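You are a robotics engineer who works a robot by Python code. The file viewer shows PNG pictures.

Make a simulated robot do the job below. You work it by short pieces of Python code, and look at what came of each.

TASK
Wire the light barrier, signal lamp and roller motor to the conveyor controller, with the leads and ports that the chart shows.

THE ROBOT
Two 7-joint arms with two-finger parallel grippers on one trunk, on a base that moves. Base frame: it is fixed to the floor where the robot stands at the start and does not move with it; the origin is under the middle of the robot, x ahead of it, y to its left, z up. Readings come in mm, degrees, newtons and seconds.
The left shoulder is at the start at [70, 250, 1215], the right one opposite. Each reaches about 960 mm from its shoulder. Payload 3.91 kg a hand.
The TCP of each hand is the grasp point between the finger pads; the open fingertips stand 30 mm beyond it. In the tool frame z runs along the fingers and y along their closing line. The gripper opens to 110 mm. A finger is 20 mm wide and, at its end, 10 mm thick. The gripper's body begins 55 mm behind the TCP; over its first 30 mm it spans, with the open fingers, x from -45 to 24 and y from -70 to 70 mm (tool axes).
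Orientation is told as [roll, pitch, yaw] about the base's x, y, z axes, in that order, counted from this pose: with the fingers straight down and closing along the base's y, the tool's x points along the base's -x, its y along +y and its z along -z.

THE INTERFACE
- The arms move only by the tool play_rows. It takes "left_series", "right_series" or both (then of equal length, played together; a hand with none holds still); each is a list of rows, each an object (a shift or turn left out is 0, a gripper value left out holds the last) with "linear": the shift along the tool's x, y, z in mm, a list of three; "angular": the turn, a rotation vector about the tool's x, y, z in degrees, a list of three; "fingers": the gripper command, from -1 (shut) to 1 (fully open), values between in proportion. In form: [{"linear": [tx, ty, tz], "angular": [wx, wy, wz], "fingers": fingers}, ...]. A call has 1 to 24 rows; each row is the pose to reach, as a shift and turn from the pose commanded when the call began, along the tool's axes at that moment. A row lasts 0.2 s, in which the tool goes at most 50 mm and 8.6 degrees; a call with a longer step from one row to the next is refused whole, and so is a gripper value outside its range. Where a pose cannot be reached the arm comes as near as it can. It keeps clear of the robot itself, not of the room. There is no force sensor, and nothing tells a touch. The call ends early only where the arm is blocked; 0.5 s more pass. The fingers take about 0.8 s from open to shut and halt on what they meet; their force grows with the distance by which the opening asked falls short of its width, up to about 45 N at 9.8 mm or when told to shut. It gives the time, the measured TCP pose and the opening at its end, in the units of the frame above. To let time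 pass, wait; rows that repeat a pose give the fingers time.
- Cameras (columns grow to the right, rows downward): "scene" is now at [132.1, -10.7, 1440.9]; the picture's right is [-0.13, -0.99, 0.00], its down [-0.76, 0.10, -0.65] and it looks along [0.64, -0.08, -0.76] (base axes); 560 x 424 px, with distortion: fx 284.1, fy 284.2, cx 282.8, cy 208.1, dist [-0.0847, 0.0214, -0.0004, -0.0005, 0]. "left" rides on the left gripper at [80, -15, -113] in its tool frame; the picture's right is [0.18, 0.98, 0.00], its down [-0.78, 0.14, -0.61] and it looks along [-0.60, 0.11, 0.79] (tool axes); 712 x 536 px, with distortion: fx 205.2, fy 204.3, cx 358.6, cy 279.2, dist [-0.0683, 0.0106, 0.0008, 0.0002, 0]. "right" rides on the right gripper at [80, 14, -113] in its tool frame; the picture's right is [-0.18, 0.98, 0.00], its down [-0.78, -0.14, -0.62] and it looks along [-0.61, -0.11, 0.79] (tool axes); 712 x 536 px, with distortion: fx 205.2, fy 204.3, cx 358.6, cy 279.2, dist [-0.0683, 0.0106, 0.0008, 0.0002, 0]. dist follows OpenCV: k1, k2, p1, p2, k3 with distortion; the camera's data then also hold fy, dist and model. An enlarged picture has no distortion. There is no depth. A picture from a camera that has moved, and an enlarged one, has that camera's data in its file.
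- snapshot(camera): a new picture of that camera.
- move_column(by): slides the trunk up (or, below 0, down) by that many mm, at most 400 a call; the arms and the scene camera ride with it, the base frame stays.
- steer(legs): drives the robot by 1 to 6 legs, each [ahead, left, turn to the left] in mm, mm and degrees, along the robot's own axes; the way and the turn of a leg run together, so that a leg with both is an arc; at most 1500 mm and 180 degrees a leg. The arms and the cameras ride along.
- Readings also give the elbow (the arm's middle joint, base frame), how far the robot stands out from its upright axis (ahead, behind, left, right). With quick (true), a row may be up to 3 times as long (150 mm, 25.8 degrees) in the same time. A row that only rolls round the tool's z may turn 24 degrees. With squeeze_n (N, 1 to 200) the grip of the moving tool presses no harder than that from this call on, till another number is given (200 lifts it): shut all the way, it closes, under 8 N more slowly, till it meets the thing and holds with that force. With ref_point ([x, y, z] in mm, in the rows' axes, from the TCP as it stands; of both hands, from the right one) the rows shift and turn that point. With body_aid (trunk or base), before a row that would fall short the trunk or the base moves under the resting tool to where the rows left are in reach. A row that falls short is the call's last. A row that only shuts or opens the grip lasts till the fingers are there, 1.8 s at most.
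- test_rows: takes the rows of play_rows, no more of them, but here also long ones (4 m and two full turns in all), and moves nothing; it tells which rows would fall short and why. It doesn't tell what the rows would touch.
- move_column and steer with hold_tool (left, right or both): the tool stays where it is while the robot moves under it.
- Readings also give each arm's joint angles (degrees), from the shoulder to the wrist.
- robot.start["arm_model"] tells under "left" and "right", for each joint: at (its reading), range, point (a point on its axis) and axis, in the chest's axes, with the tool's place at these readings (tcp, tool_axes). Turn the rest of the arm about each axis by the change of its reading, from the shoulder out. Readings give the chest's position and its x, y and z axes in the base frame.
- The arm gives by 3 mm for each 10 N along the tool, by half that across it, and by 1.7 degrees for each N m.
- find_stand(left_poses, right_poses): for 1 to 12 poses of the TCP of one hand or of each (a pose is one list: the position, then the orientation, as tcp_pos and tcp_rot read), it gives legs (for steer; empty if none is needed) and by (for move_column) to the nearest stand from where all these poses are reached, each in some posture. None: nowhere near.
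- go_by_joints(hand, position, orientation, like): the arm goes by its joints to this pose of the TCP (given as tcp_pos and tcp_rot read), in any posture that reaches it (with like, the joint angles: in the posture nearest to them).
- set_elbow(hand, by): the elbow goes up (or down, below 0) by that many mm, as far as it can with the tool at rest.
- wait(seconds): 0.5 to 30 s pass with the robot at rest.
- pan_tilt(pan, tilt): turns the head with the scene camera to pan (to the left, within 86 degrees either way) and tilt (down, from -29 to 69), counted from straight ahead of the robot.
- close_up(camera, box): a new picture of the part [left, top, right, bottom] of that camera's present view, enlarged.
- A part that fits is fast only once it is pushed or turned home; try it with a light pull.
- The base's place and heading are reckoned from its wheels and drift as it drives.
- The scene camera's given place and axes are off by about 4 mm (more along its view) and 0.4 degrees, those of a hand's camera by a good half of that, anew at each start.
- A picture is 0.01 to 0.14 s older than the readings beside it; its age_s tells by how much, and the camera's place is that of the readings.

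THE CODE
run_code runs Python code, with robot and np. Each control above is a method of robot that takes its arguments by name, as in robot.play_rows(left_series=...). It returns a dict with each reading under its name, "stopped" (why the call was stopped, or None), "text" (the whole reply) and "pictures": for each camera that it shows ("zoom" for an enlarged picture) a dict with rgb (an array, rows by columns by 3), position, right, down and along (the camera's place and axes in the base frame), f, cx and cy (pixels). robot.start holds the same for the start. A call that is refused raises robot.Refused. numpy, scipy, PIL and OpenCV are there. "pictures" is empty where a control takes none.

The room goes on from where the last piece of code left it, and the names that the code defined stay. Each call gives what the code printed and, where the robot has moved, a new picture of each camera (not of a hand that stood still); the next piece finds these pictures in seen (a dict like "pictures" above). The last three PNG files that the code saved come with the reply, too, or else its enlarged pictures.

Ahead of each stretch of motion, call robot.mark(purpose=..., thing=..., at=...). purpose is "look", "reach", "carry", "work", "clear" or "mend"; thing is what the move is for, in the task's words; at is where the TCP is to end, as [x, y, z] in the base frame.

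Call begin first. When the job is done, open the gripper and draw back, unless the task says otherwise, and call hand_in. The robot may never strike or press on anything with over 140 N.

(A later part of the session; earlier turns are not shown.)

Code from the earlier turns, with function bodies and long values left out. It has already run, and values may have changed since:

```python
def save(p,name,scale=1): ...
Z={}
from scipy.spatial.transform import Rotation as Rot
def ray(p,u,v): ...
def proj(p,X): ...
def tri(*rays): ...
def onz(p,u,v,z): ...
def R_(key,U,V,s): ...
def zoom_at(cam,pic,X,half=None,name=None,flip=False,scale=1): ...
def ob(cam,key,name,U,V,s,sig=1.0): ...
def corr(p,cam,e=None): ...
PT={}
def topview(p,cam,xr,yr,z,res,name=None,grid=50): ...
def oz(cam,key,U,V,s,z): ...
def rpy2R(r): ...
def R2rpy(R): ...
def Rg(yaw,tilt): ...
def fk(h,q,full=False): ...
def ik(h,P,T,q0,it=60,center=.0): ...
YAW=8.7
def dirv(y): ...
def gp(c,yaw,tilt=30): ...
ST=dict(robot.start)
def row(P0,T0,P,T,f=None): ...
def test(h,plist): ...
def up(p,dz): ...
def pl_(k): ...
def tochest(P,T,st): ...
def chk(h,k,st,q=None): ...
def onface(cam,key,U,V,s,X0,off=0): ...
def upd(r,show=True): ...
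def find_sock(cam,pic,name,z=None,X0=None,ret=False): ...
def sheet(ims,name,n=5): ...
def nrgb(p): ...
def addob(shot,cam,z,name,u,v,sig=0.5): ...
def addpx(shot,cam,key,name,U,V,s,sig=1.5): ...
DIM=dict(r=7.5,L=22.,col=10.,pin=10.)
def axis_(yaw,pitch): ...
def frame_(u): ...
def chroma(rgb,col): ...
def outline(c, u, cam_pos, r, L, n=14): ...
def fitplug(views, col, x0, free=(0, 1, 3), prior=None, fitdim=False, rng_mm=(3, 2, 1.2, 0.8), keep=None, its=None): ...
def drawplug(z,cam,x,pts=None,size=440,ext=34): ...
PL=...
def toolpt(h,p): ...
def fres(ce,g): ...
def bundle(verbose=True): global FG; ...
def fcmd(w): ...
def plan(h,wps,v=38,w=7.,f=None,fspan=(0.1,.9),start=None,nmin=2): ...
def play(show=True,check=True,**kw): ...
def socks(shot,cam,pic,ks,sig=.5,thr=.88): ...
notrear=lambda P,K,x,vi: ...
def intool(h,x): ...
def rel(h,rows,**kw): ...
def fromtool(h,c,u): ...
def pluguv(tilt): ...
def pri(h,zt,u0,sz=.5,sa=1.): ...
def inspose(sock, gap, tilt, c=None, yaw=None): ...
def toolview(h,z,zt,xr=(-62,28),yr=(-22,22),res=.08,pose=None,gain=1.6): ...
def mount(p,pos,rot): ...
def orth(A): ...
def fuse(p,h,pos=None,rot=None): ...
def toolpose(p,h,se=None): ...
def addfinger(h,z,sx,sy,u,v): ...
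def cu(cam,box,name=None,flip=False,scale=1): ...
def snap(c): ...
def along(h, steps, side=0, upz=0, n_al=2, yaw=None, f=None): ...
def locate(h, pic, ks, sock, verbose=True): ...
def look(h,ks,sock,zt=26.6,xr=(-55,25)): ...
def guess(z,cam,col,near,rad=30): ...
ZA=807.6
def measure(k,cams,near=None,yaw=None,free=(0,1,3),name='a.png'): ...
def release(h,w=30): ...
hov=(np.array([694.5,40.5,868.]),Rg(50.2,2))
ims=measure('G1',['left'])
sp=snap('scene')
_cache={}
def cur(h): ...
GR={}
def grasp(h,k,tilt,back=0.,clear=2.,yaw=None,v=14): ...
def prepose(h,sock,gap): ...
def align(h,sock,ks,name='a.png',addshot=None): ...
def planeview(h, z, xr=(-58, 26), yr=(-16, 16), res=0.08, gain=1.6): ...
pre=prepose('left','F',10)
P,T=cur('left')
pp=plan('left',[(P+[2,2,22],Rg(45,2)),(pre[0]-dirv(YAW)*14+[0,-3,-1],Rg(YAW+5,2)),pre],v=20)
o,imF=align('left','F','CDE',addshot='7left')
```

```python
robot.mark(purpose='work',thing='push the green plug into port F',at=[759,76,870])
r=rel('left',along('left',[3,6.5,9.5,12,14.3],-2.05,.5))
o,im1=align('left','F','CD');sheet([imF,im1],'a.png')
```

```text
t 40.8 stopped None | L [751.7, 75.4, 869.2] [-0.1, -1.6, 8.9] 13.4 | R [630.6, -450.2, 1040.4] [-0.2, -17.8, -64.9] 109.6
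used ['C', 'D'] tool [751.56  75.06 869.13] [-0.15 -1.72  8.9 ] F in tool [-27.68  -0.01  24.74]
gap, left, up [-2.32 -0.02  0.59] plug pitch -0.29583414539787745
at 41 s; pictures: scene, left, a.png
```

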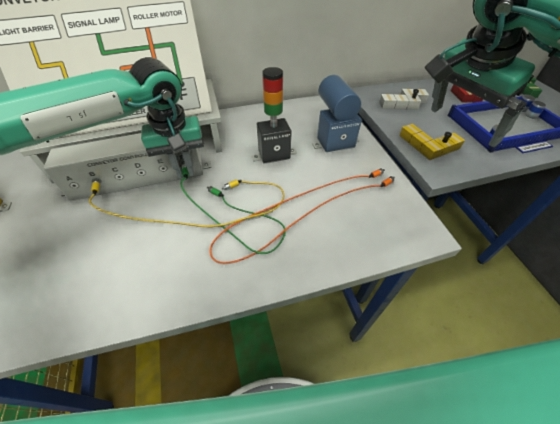

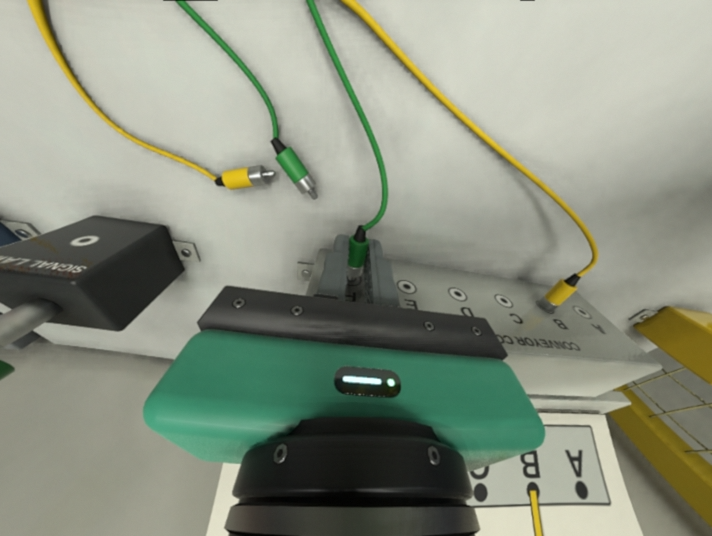

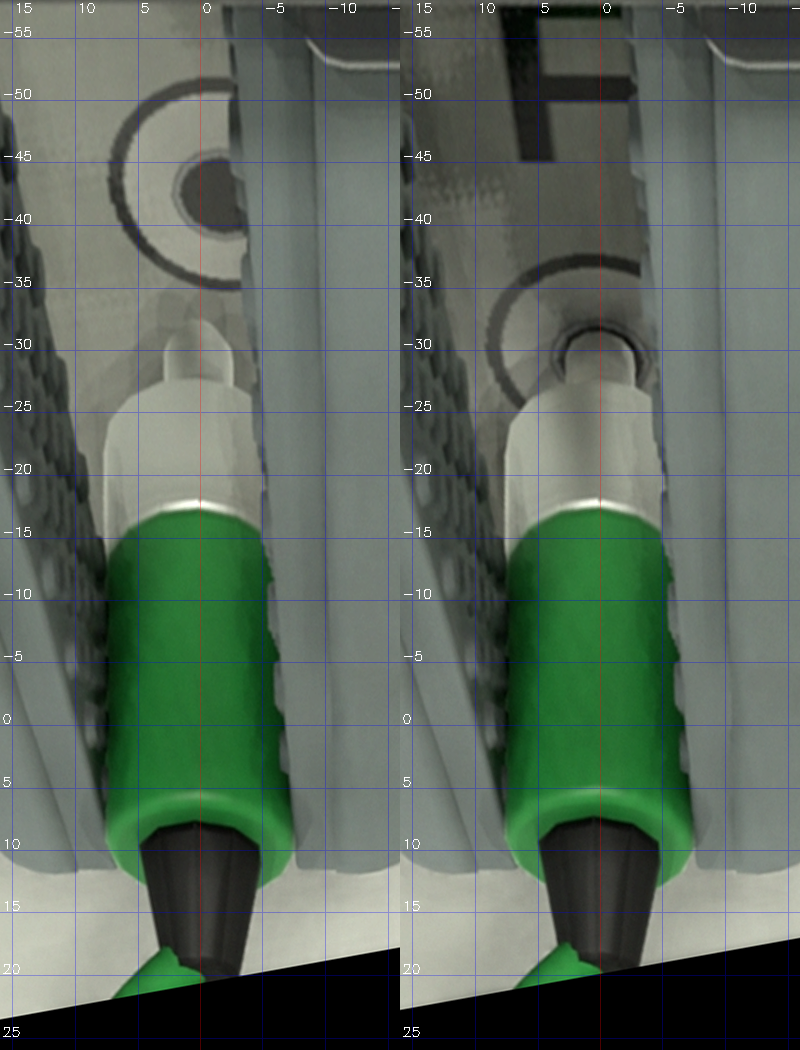

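```python
r=rel('left',along('left',[2.5,5,7.3,9,10.3,11],0,-.4))
o,im2=align('left','F','CDE')
r=rel('left',along('left',[-1.8,-3.6,-5,-5.8]))
o,im3=align('left','F','CDE');sheet([im1,im2,im3],'a.png')
```

```text
t 42.5 stopped None | L [759.7, 76.6, 868.3] [0.0, -1.3, 9.0] 13.4 | R [629.7, -450.6, 1039.9] [-0.2, -17.8, -64.9] 109.6
used ['C', 'D', 'E'] tool [759.76  76.46 869.01] [-0.03 -1.28  8.99] F in tool [-19.55  -0.21  24.21]
gap, left, up [-10.45  -0.27   0.95] plug pitch -0.7415563626593398
t 43.5 stopped None | L [759.4, 76.7, 868.0] [-0.2, -2.1, 9.0] 13.4 | R [631.4, -449.3, 1039.3] [-0.3, -17.8, -64.9] 109.6
used ['C', 'D', 'E'] tool [759.29  76.44 868.79] [-0.26 -2.02  9.  ] F in tool [-19.71  -0.17  24.26]
gap, left, up [-10.3   -0.22   0.77] plug pitch 0.007925317292311397
at 44 s; pictures: scene, left, a.png
```

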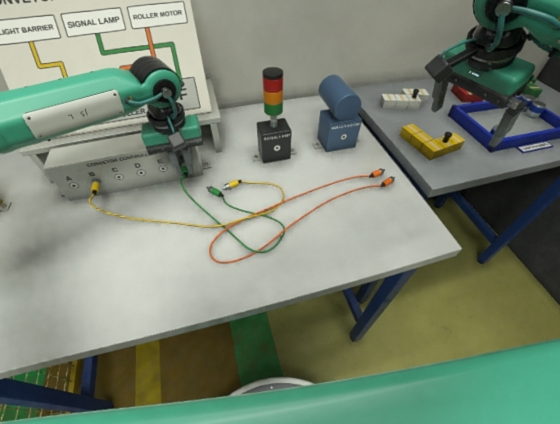

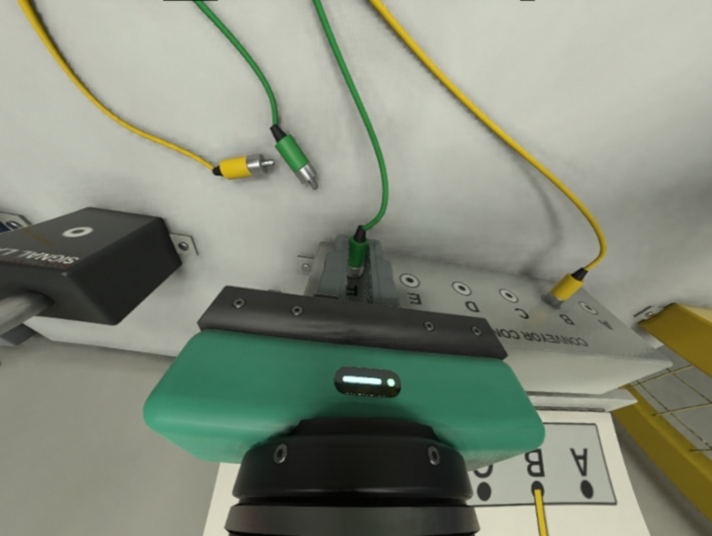

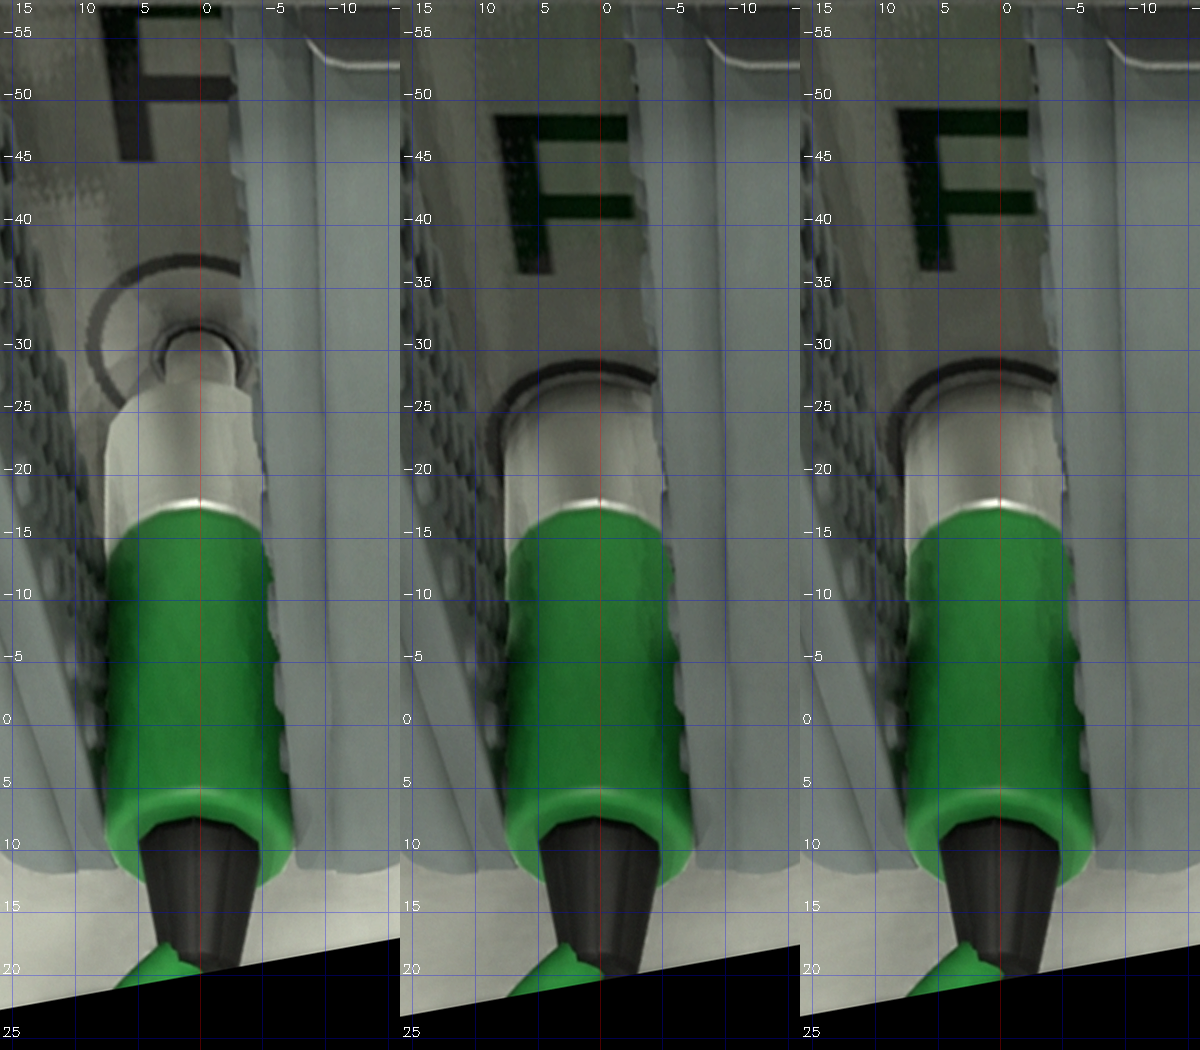

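```python
ims=measure('O1',['right','scene'],free=(0,1,2,3))+measure('O2',['right','scene'],free=(0,1,2,3))
stn=(ST['chest position'][0]-3.5,ST['chest position'][1]+1.5,0,ST['chest position'][2]-1214.5)
for tl in(15,20,25):
    q,e,m=chk('right',gp(PT['D']-21*dirv(YAW),YAW,tl),stn);print(tl,q,e,m)
robot.mark(purpose='clear',thing='green plug in port F',at=[610,400,960])
release('left')
P,T=cur('left')
ppl=plan('left',[(P+[-4,0,28],T),(np.array([700,170,940.]),Rg(YAW,2)),(np.array([620,400,960.]),Rg(0,2))],v=36)
r=play(left=ppl)
robot.mark(purpose='reach',thing='plug of the orange lead',at=[732,-370,831])
def hover(k,tilt,dz=40,back=0,yaw=None):
    x=PL[k];yw=x[3] if yaw is None else yaw;T=Rg(yw,tilt);t=np.radians(tilt)
    zt=ZA-7.5+2+30*np.cos(t)+10*abs(np.sin(t));c=np.array([x[0],x[1],ZA])-dirv(yw)*back
    return c-T[:,2]*(zt-ZA)/np.cos(t)+[0,0,dz],T
hv=hover('O1',22,back=-4)
ppr=plan('right',[(hv[0]+[-22,-8,55],Rg(-74,21)),hv],v=32,f=fcmd(29));print(len(ppr),hv[0])
r=play(right=ppr)
ims=measure('O1',['right']);sheet(ims,'a.png');print(cur('right')[0],ST['right_joint angles'])
```

```text
O1 [732.89, -379.09, 808.2, -66.6, 0.0] 0.07 [42, 42]
O2 [700.58, -395.72, 807.99, -60.48, 0.0] 0.09 [42, 42]
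15 [  93.32  -17.74  -97.53   56.02  -96.2    78.48 -113.47] 6.162605349047115e-13 5.262993988845196
20 [  93.86  -16.45  -98.71   60.83 -100.8    76.23 -108.76] 7.458646733432706e-13 6.55186289288752
25 [  94.37  -15.49 -100.04   65.07 -105.69   74.43 -104.  ] 6.0289417820999e-13 7.512614552357494
t 44.2 stopped None | L [757.7, 76.9, 870.7] [-0.2, -2.1, 9.0] 30.1 | R [629.5, -449.9, 1039.9] [-0.2, -17.8, -64.9] 109.6
t 47.7 stopped None | L [621.1, 399.8, 958.7] [-0.1, -1.7, 0.2] 30.1 | R [629.1, -450.8, 1039.8] [-0.2, -17.8, -64.9] 109.6
9 [ 730.3  -373.1   873.66]
t 50.5 stopped None | L [621.6, 399.9, 958.7] [-0.1, -1.7, 0.2] 30.1 | R [732.0, -373.2, 874.5] [0.4, -21.9, -66.8] 29.3
O1 [732.59, -379.71, 807.6, -66.67, 0.0] 0.03 [42]
[ 731.98 -372.97  874.01] [103.0, 45.7, -109.5, 102.8, -102.3, 89.7, -56.4]
at 50 s; pictures: scene, right, left, a.png
```

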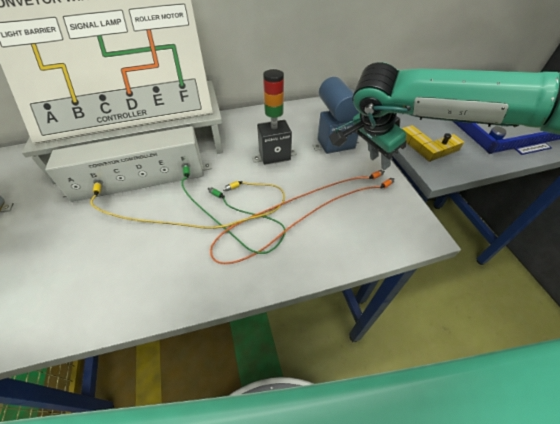

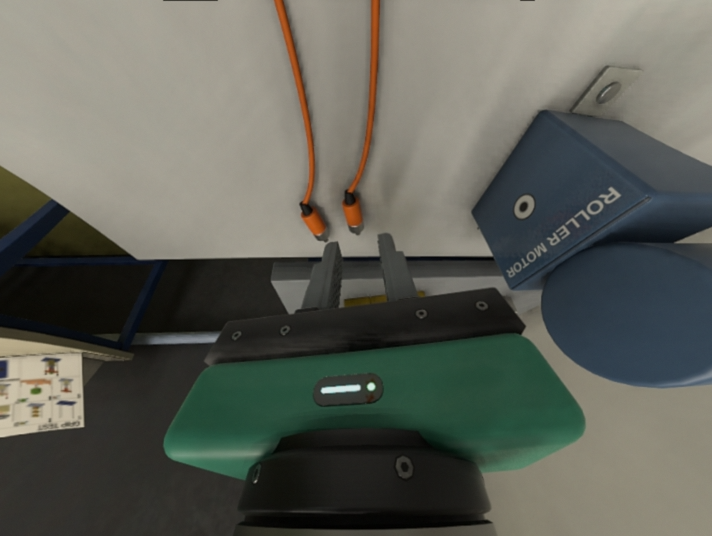

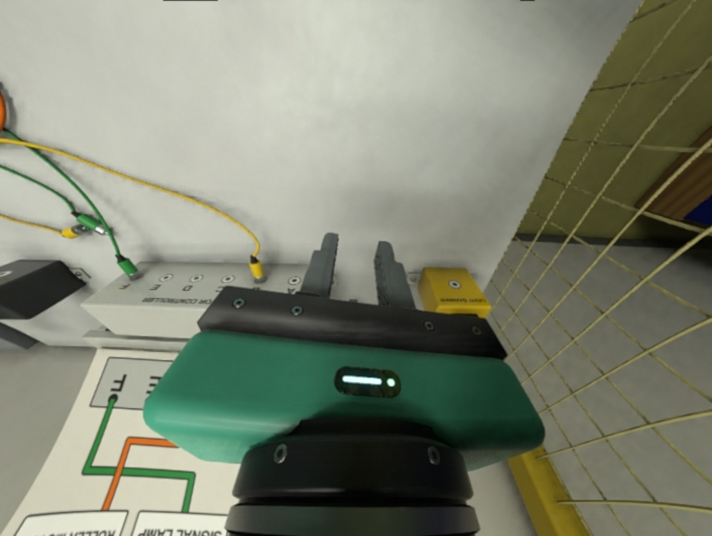

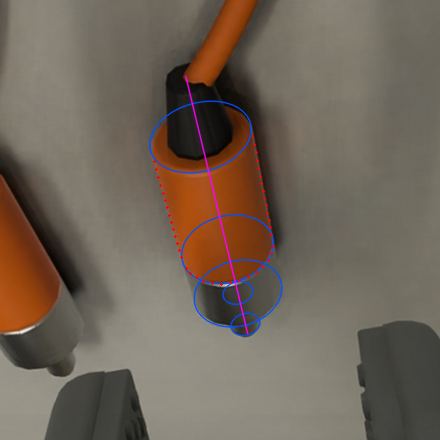

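```python
socks('8right','right',snap('right'),['M'],.8);socks('8left','left',snap('left'),['C','D','E','LB'],.8);socks('8scene','scene',snap('scene'),['A','C','D','E','L']);bundle()
measure('O1',['right'])
g=grasp('right','O1',22,back=-4)
z=zoom_at('right',snap('right'),toolpt('right',[-5,0,27]));g2=toolview('right',z,29.8,xr=(-20,25),yr=(-22,22),res=.05,pose=toolpose(z,'right'))
sheet([planeview('right',z),g2],'a.png');print(GR['right']['c'],GR['right']['tilt'])
```

```text
8right M [1.35, 1.57] 0.9 3.55 True
8left C [-1.0, -1.51] 0.93 3.44 True
8left D [-1.27, -1.74] 0.93 3.45 True
8left E [-1.57, -1.79] 0.93 3.45 True
8left LB [-0.73, -0.66] 0.93 3.45 True
8scene A [0.07, -0.18] 0.93 3.46 True
8scene C [0.03, -0.16] 0.93 3.46 True
8scene D [0.04, -0.16] 0.93 3.46 True
8scene E [-0.04, -0.15] 0.93 3.46 True
8scene L [0.11, 0.01] 0.93 3.45 True
rms 0.40 yaw 8.61 pitch 50.02 sdA [0.41 0.33 0.56] drift [-0.84, 0.76, -0.0] finger [ 9.72  0.9  29.8 ]
scene [0.3, 0.62, 2.53, -0.0, 0.18, -0.41] sd [0.97, 1.94, 0.68, 0.15, 0.08, 0.06]
left [1.83, 0.78, -1.58, -0.24, -0.24, 0.2] sd [0.19, 0.39, 0.49, 0.1, 0.05, 0.05]
right [-1.78, 0.19, 1.27, -0.17, 0.23, 0.13] sd [0.24, 0.38, 0.53, 0.09, 0.07, 0.05]
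{'A': [742.2, 326.5, 845.3], 'B': [749.7, 277.1, 845.3], 'C': [757.1, 227.6, 845.3], 'D': [764.6, 178.2, 845.3], 'E': [772.1, 128.7, 845.3], 'F': [779.6, 79.2, 845.3], 'L': [813.7, -143.1, 845.1], 'LB': [706.6, 559.0, 845.5], 'M': [840.5, -320.8, 845.1]}
O1 [732.61, -379.66, 807.6, -66.77, 0.0] 0.03 [42]
t 52.7 stopped None | L [621.6, 399.9, 958.7] [-0.1, -1.7, 0.2] 30.1 | R [730.4, -372.1, 834.9] [0.1, -22.2, -66.7] 13.5
target [ 730.04 -373.66  833.66] got [ 730.39 -372.3   834.4 ] [ -0.03 -22.25 -66.67] plug in tool [ 3.08 -0.85 27.7 ]
[ 3.08  0.   27.7 ] 22.249014082188697
at 53 s; pictures: scene, right, a.png
```

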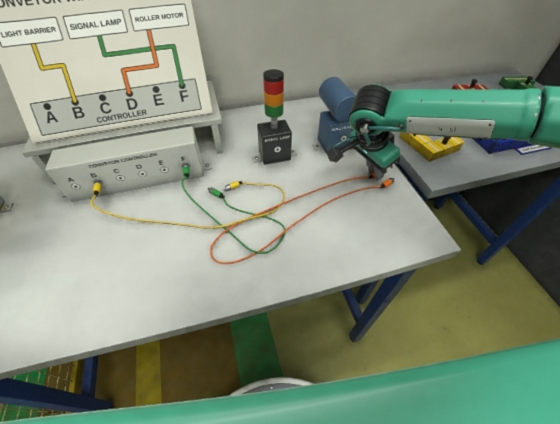

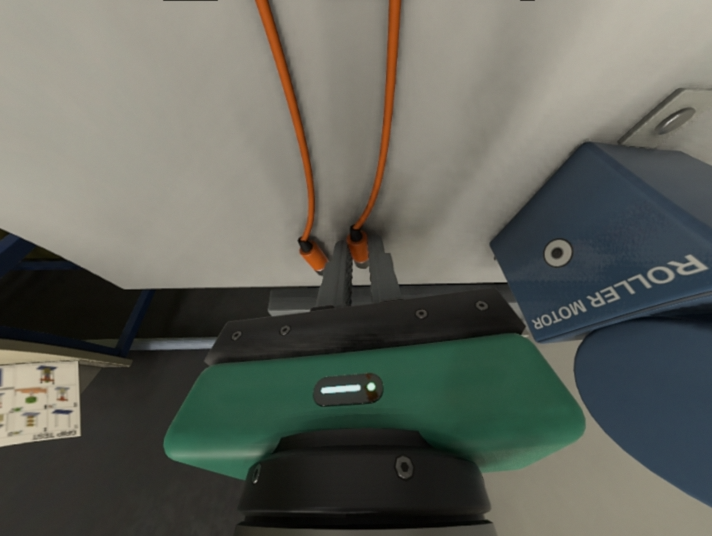

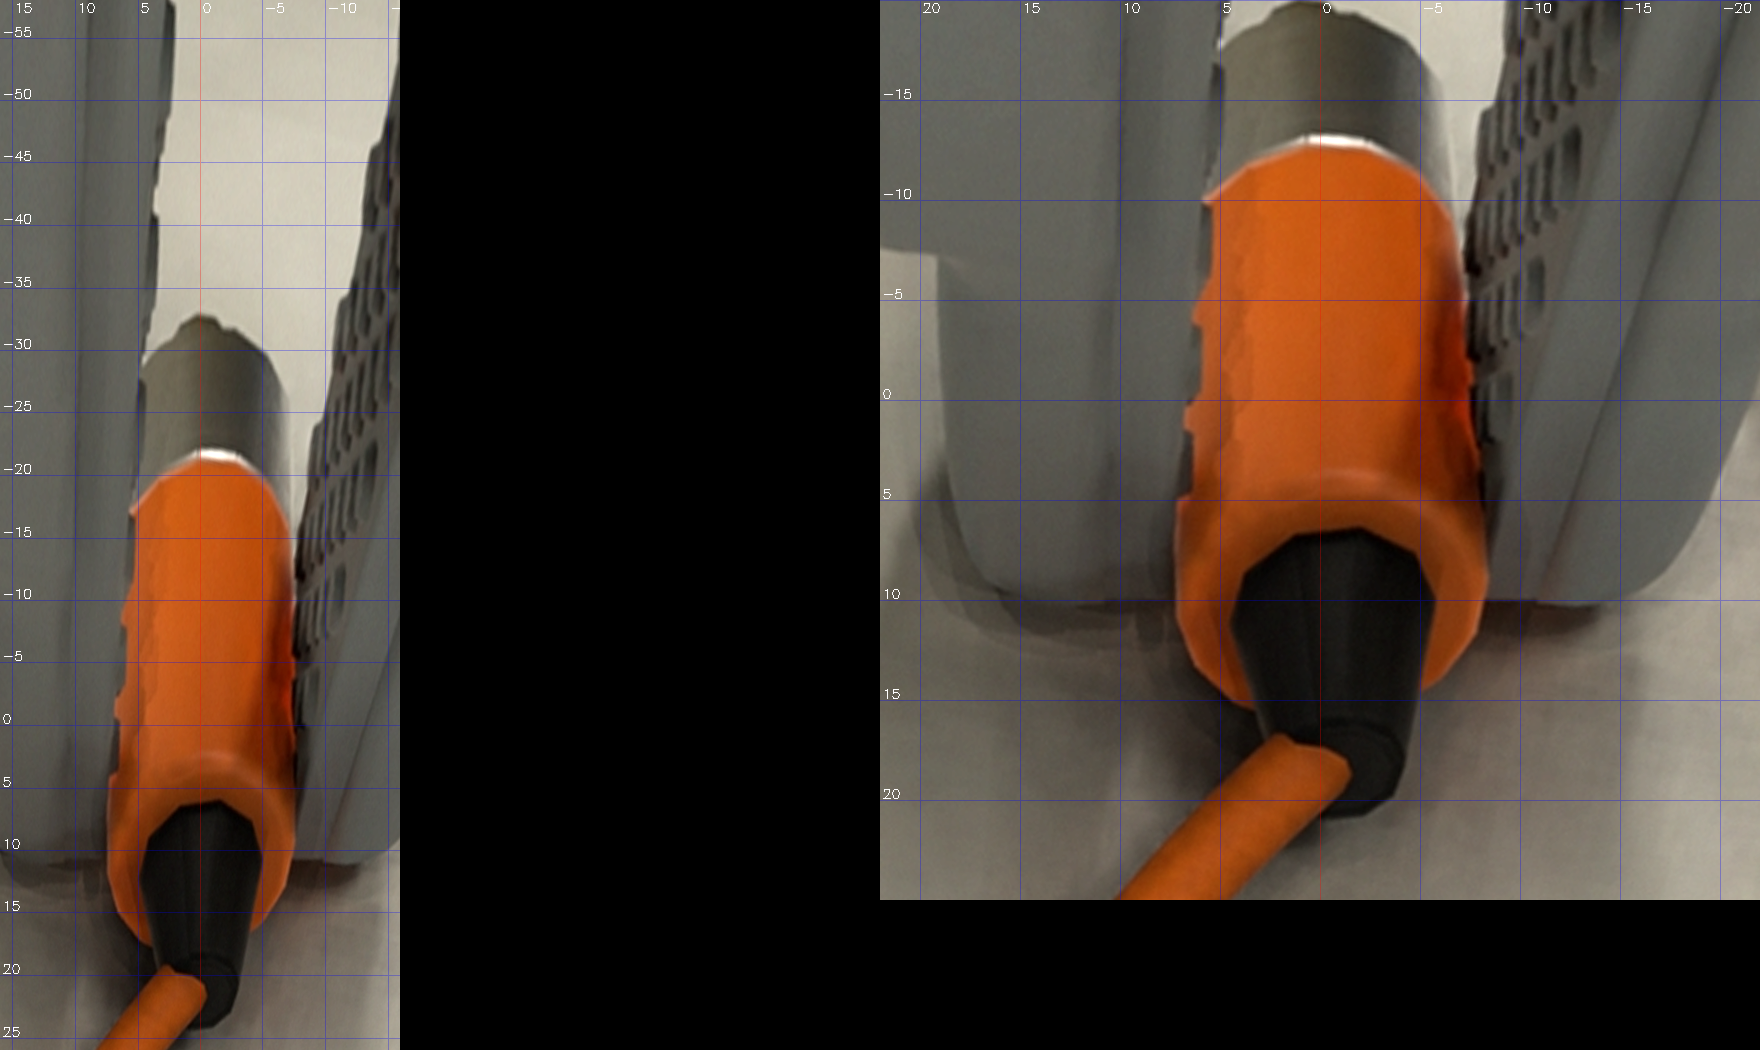

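```python
robot.mark(purpose='carry',thing='plug of the orange lead to port D',at=[735,174,872])
pre=prepose('right','D',14);P,T=cur('right');tl=GR['right']['tilt']
wps=[(P+[-8,6,40],Rg(-65,tl)),(np.array([690,-270,975.]),Rg(-52,tl)),(np.array([672,-80,1020.]),Rg(-25,tl)),(np.array([668,110,955.]),Rg(0,tl)),(pre[0]-dirv(YAW)*26+[0,0,8],Rg(YAW,tl)),pre]
pp=plan('right',wps,v=36);print(len(pp),pre[0])
r=play(right=pp)
print(ST['right_joint angles'])
if r: Z['t']=cu('scene',[60,120,400,300],'b.png',scale=2)
```

```text
22 [712.49 170.18 872.08]
t 57.6 stopped None | L [621.5, 400.1, 958.7] [-0.1, -1.7, 0.2] 30.1 | R [713.5, 166.9, 872.4] [0.1, -21.9, 8.4] 13.5
[97.3, -14.0, -101.4, 69.6, -100.6, 74.7, -101.6]
at 58 s; pictures: scene, right, b.png
```

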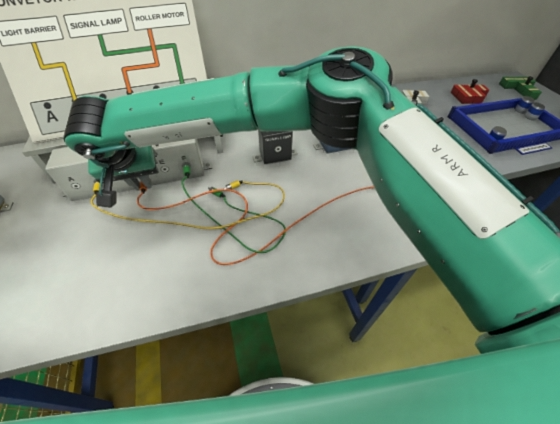

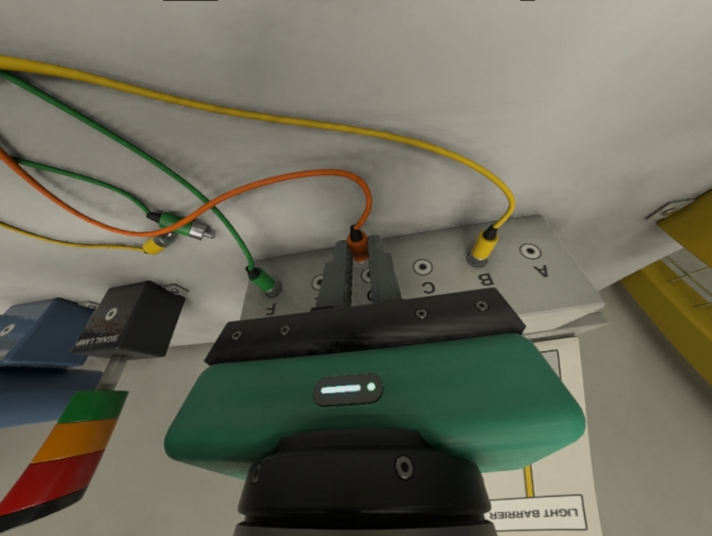

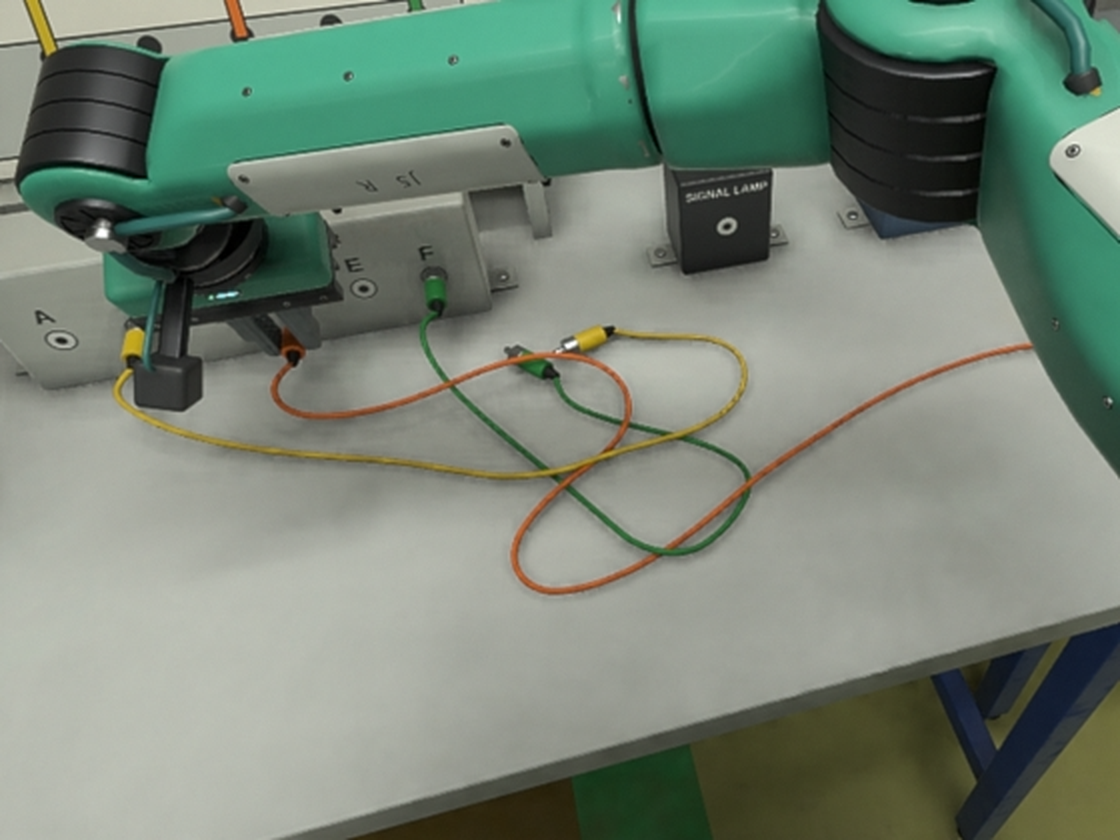

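```python
P3={c:snap(c) for c in['scene','right','left']}
V3={c:zoom_at(c,P3[c],[700,0,812],half=P3[c]['rgb'].shape[1]/9) for c in P3}
a=topview(V3['scene'],'scene',(590,790),(-130,110),815,.3,None,20);b=topview(V3['right'],'right',(590,790),(-130,110),815,.3,None,20);c=topview(V3['left'],'left',(590,790),(-130,110),815,.3,None,20)
sheet([a,b],'a.png');sheet([V3['right']['rgb'],V3['left']['rgb']],'b.png');save(V3['scene'],'c.png',2)
```

```text
at 58 s; pictures: a.png, b.png, c.png
```

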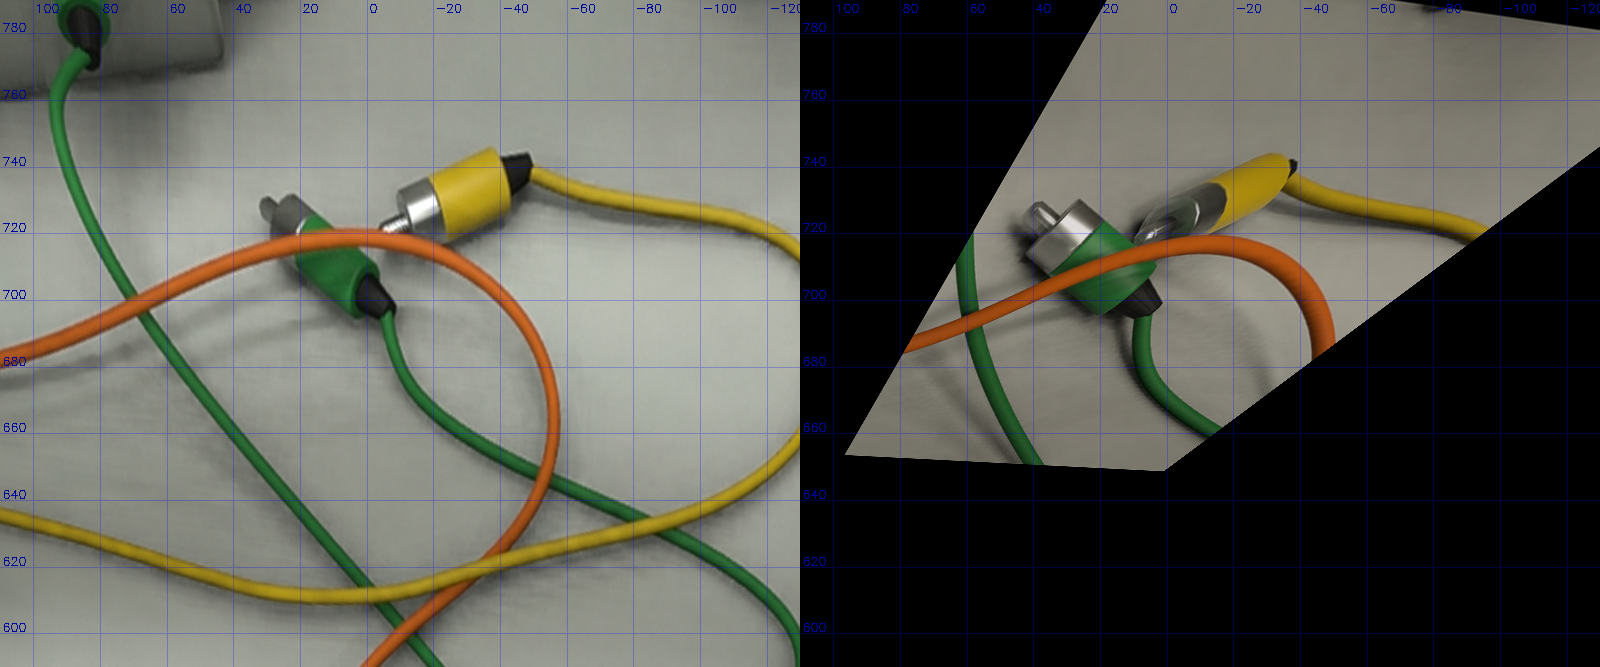

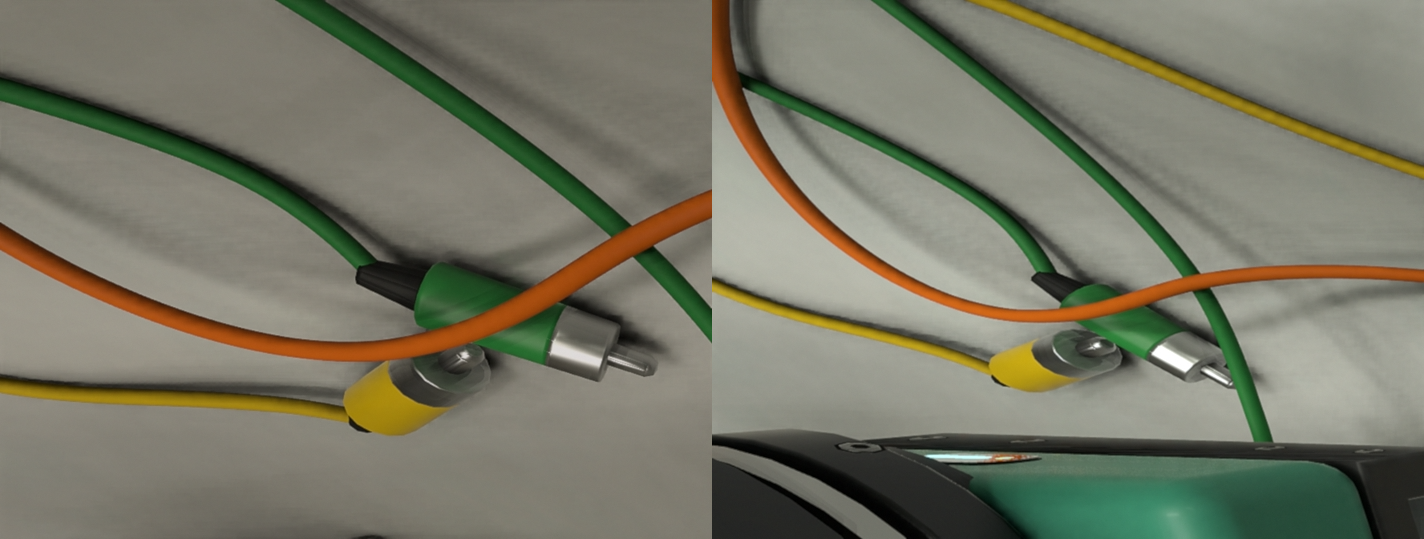

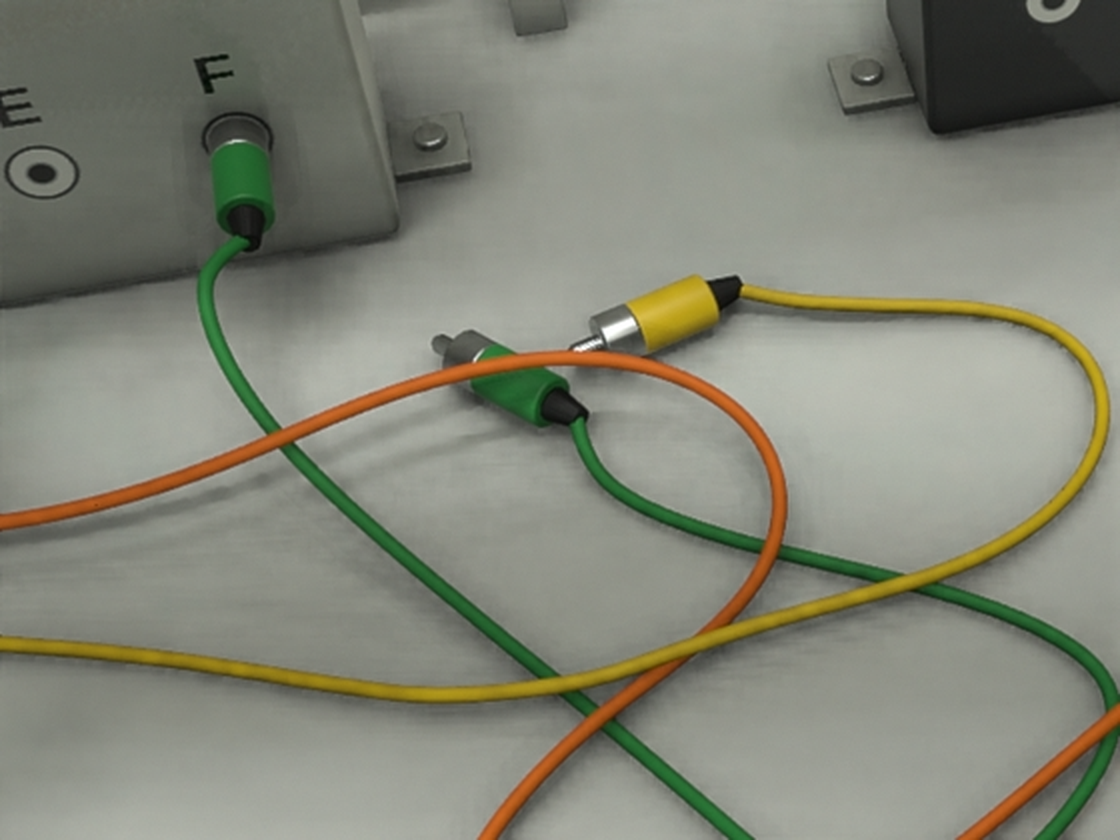

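```python
socks('9left','left',P3['left'],['C','LB'],.8)
o,imD=align('right','D',['A','C','L','M'],addshot='9right')
h='right';P,T=cur(h);c=GR[h]['c'];u=pluguv(GR[h]['tilt'])
x=np.array(fromtool(h,c,u)+[7.4,21.8])
VD={cm:zoom_at(cm,P3[cm],P+T@(c+u*10)) for cm in P3}
sheet([drawplug(VD[cm],cm,x,size=600,ext=42) for cm in VD],'b.png')
```

```text
9left C [-0.71, -0.99] 0.93 3.44 True
9left LB [-0.46, -0.28] 0.93 3.46 True
9right A [-0.5, 1.05] 0.92 3.47 True
9right C [-0.4, 1.16] 0.91 3.47 True
9right L [-0.93, 1.52] 0.91 3.55 True
9right M [-2.51, 1.64] 0.92 3.44 True
used ['A', 'C', 'L', 'M'] tool [713.16 167.14 872.53] [ -0.03 -22.04   8.35] D in tool [-38.39   3.59  45.37]
gap, left, up [13.99  3.5  -0.71] plug pitch -0.2100571837068392
at 58 s; pictures: a.png, b.png
```

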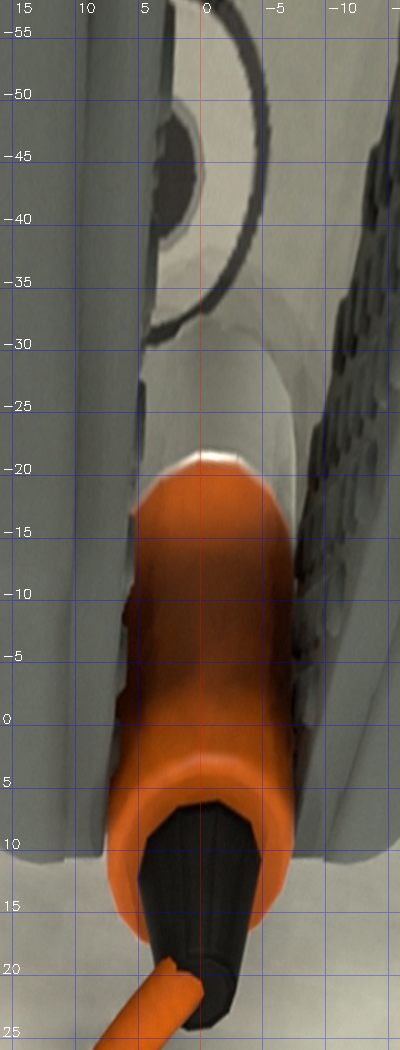

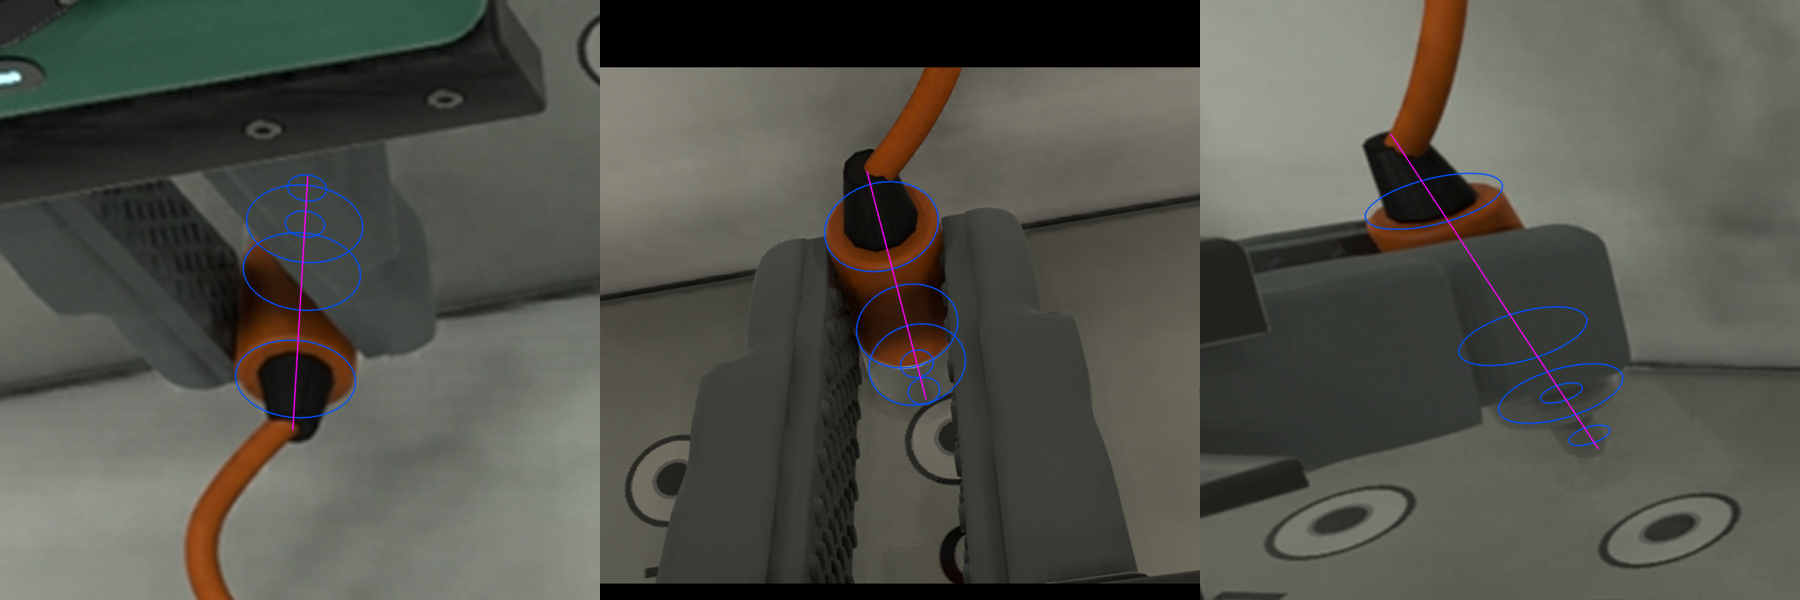

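```python
robot.mark(purpose='work',thing='push the orange plug into port D',at=[737,174,872])
r=rel('right',along('right',[3,7,10,11.5],3.5,-.7,n_al=3))
o,im1=align('right','D',['A','C','L']);sheet([imD,im1],'a.png')
zl=zoom_at('left',snap('left'),PT['D']-dirv(YAW)*10,name='b.png',scale=1.5)
```

```text
t 59.2 stopped None | L [621.6, 400.3, 958.6] [-0.1, -1.7, 0.2] 30.1 | R [723.4, 174.0, 871.4] [0.1, -21.9, 8.3] 13.5
used ['A', 'C', 'L'] tool [724.1  173.4  871.79] [ -0.03 -22.01   8.29] D in tool [-27.81  -0.97  40.27]
gap, left, up [ 2.24 -0.99  0.05] plug pitch -0.23804288677389498
at 59 s; pictures: scene, right, a.png, b.png
```

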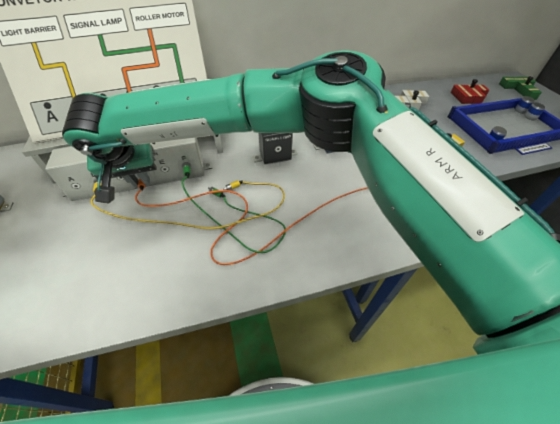

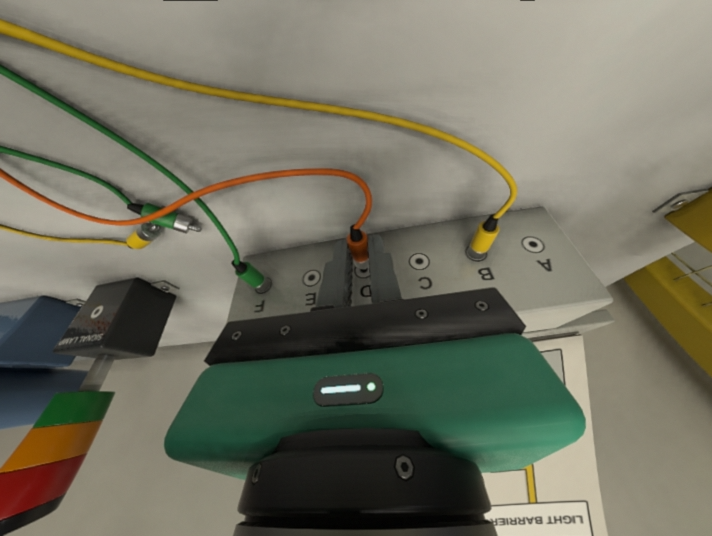

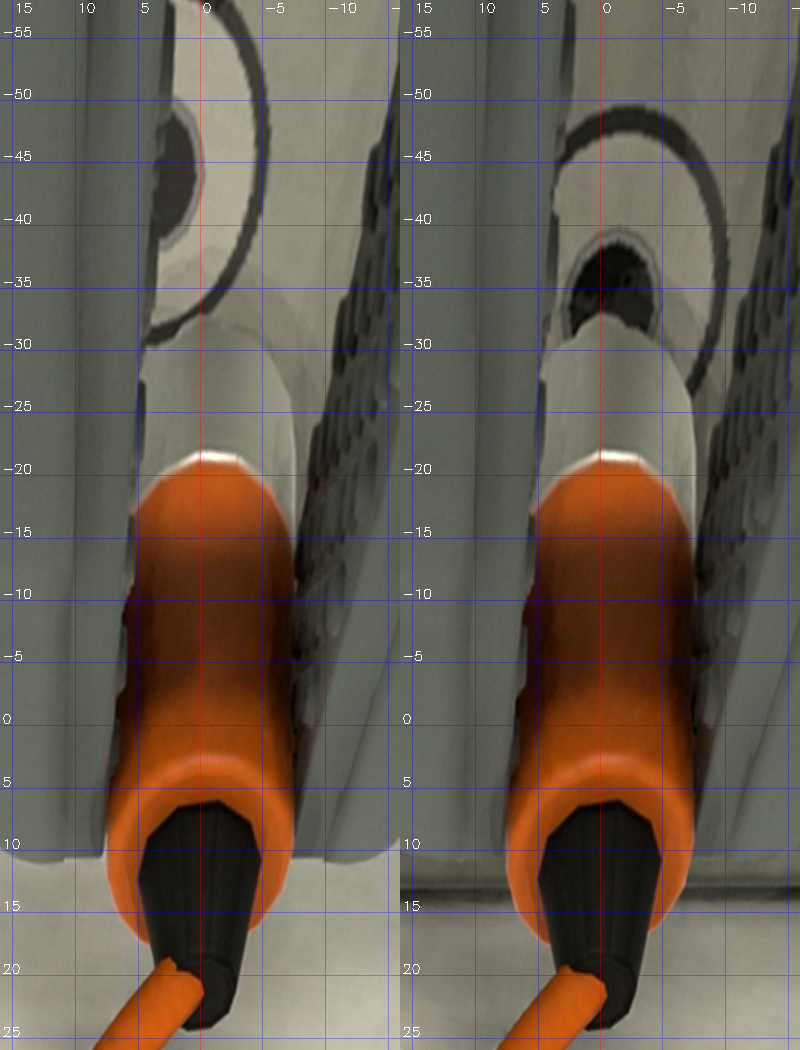

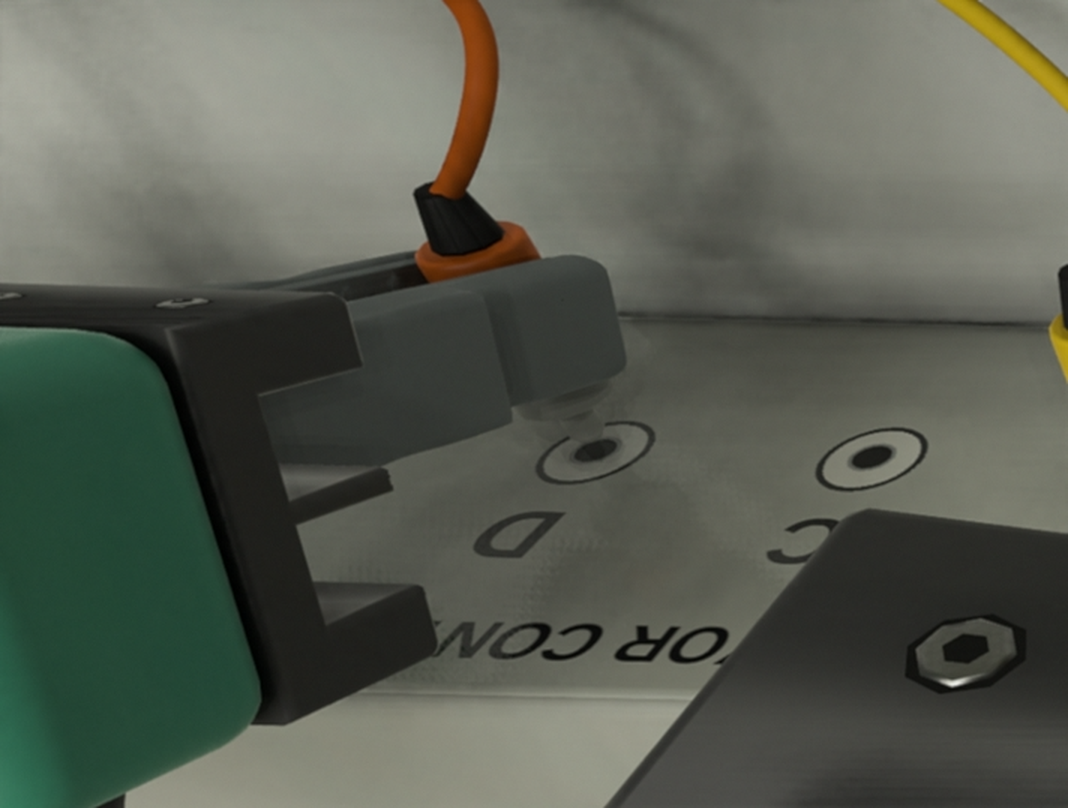

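```python
r=rel('right',along('right',[1.5,4,6.5],-.75,0,n_al=1))
o,im2=align('right','D',['A','C','E','L'])
if o[0]<-2.8:
    r=rel('right',along('right',list(np.array([.25,.5,.7,.85,.95,1])*(10.2+o[0]+3.5))))
    o,im3=align('right','D',['A','C','E','L']);sheet([im1,im2,im3],'a.png')
else: sheet([im1,im2],'a.png')
zl=zoom_at('left',snap('left'),PT['D']-dirv(YAW)*10,name='b.png',scale=1.5)
```

```text
t 60.2 stopped None | L [621.4, 400.1, 958.8] [-0.1, -1.7, 0.2] 30.1 | R [729.3, 174.1, 872.4] [0.1, -21.6, 8.3] 13.5
used ['A', 'C', 'E', 'L'] tool [729.51 173.5  872.83] [ -0.1  -21.63   8.29] D in tool [-22.71  -0.25  39.07]
gap, left, up [-2.94 -0.23 -0.73] plug pitch -0.6222603586203289
t 61.6 stopped None | L [621.4, 399.8, 958.3] [-0.1, -1.7, 0.2] 30.1 | R [737.7, 175.0, 874.0] [-0.3, -21.2, 8.5] 13.5
used ['A', 'C', 'E', 'L'] tool [736.92 174.63 873.02] [ -0.34 -21.15   8.38] D in tool [-15.98  -0.2   36.35]
gap, left, up [-10.2   -0.12  -0.59] plug pitch -1.1018049208205585
at 62 s; pictures: scene, right, a.png, b.png
```

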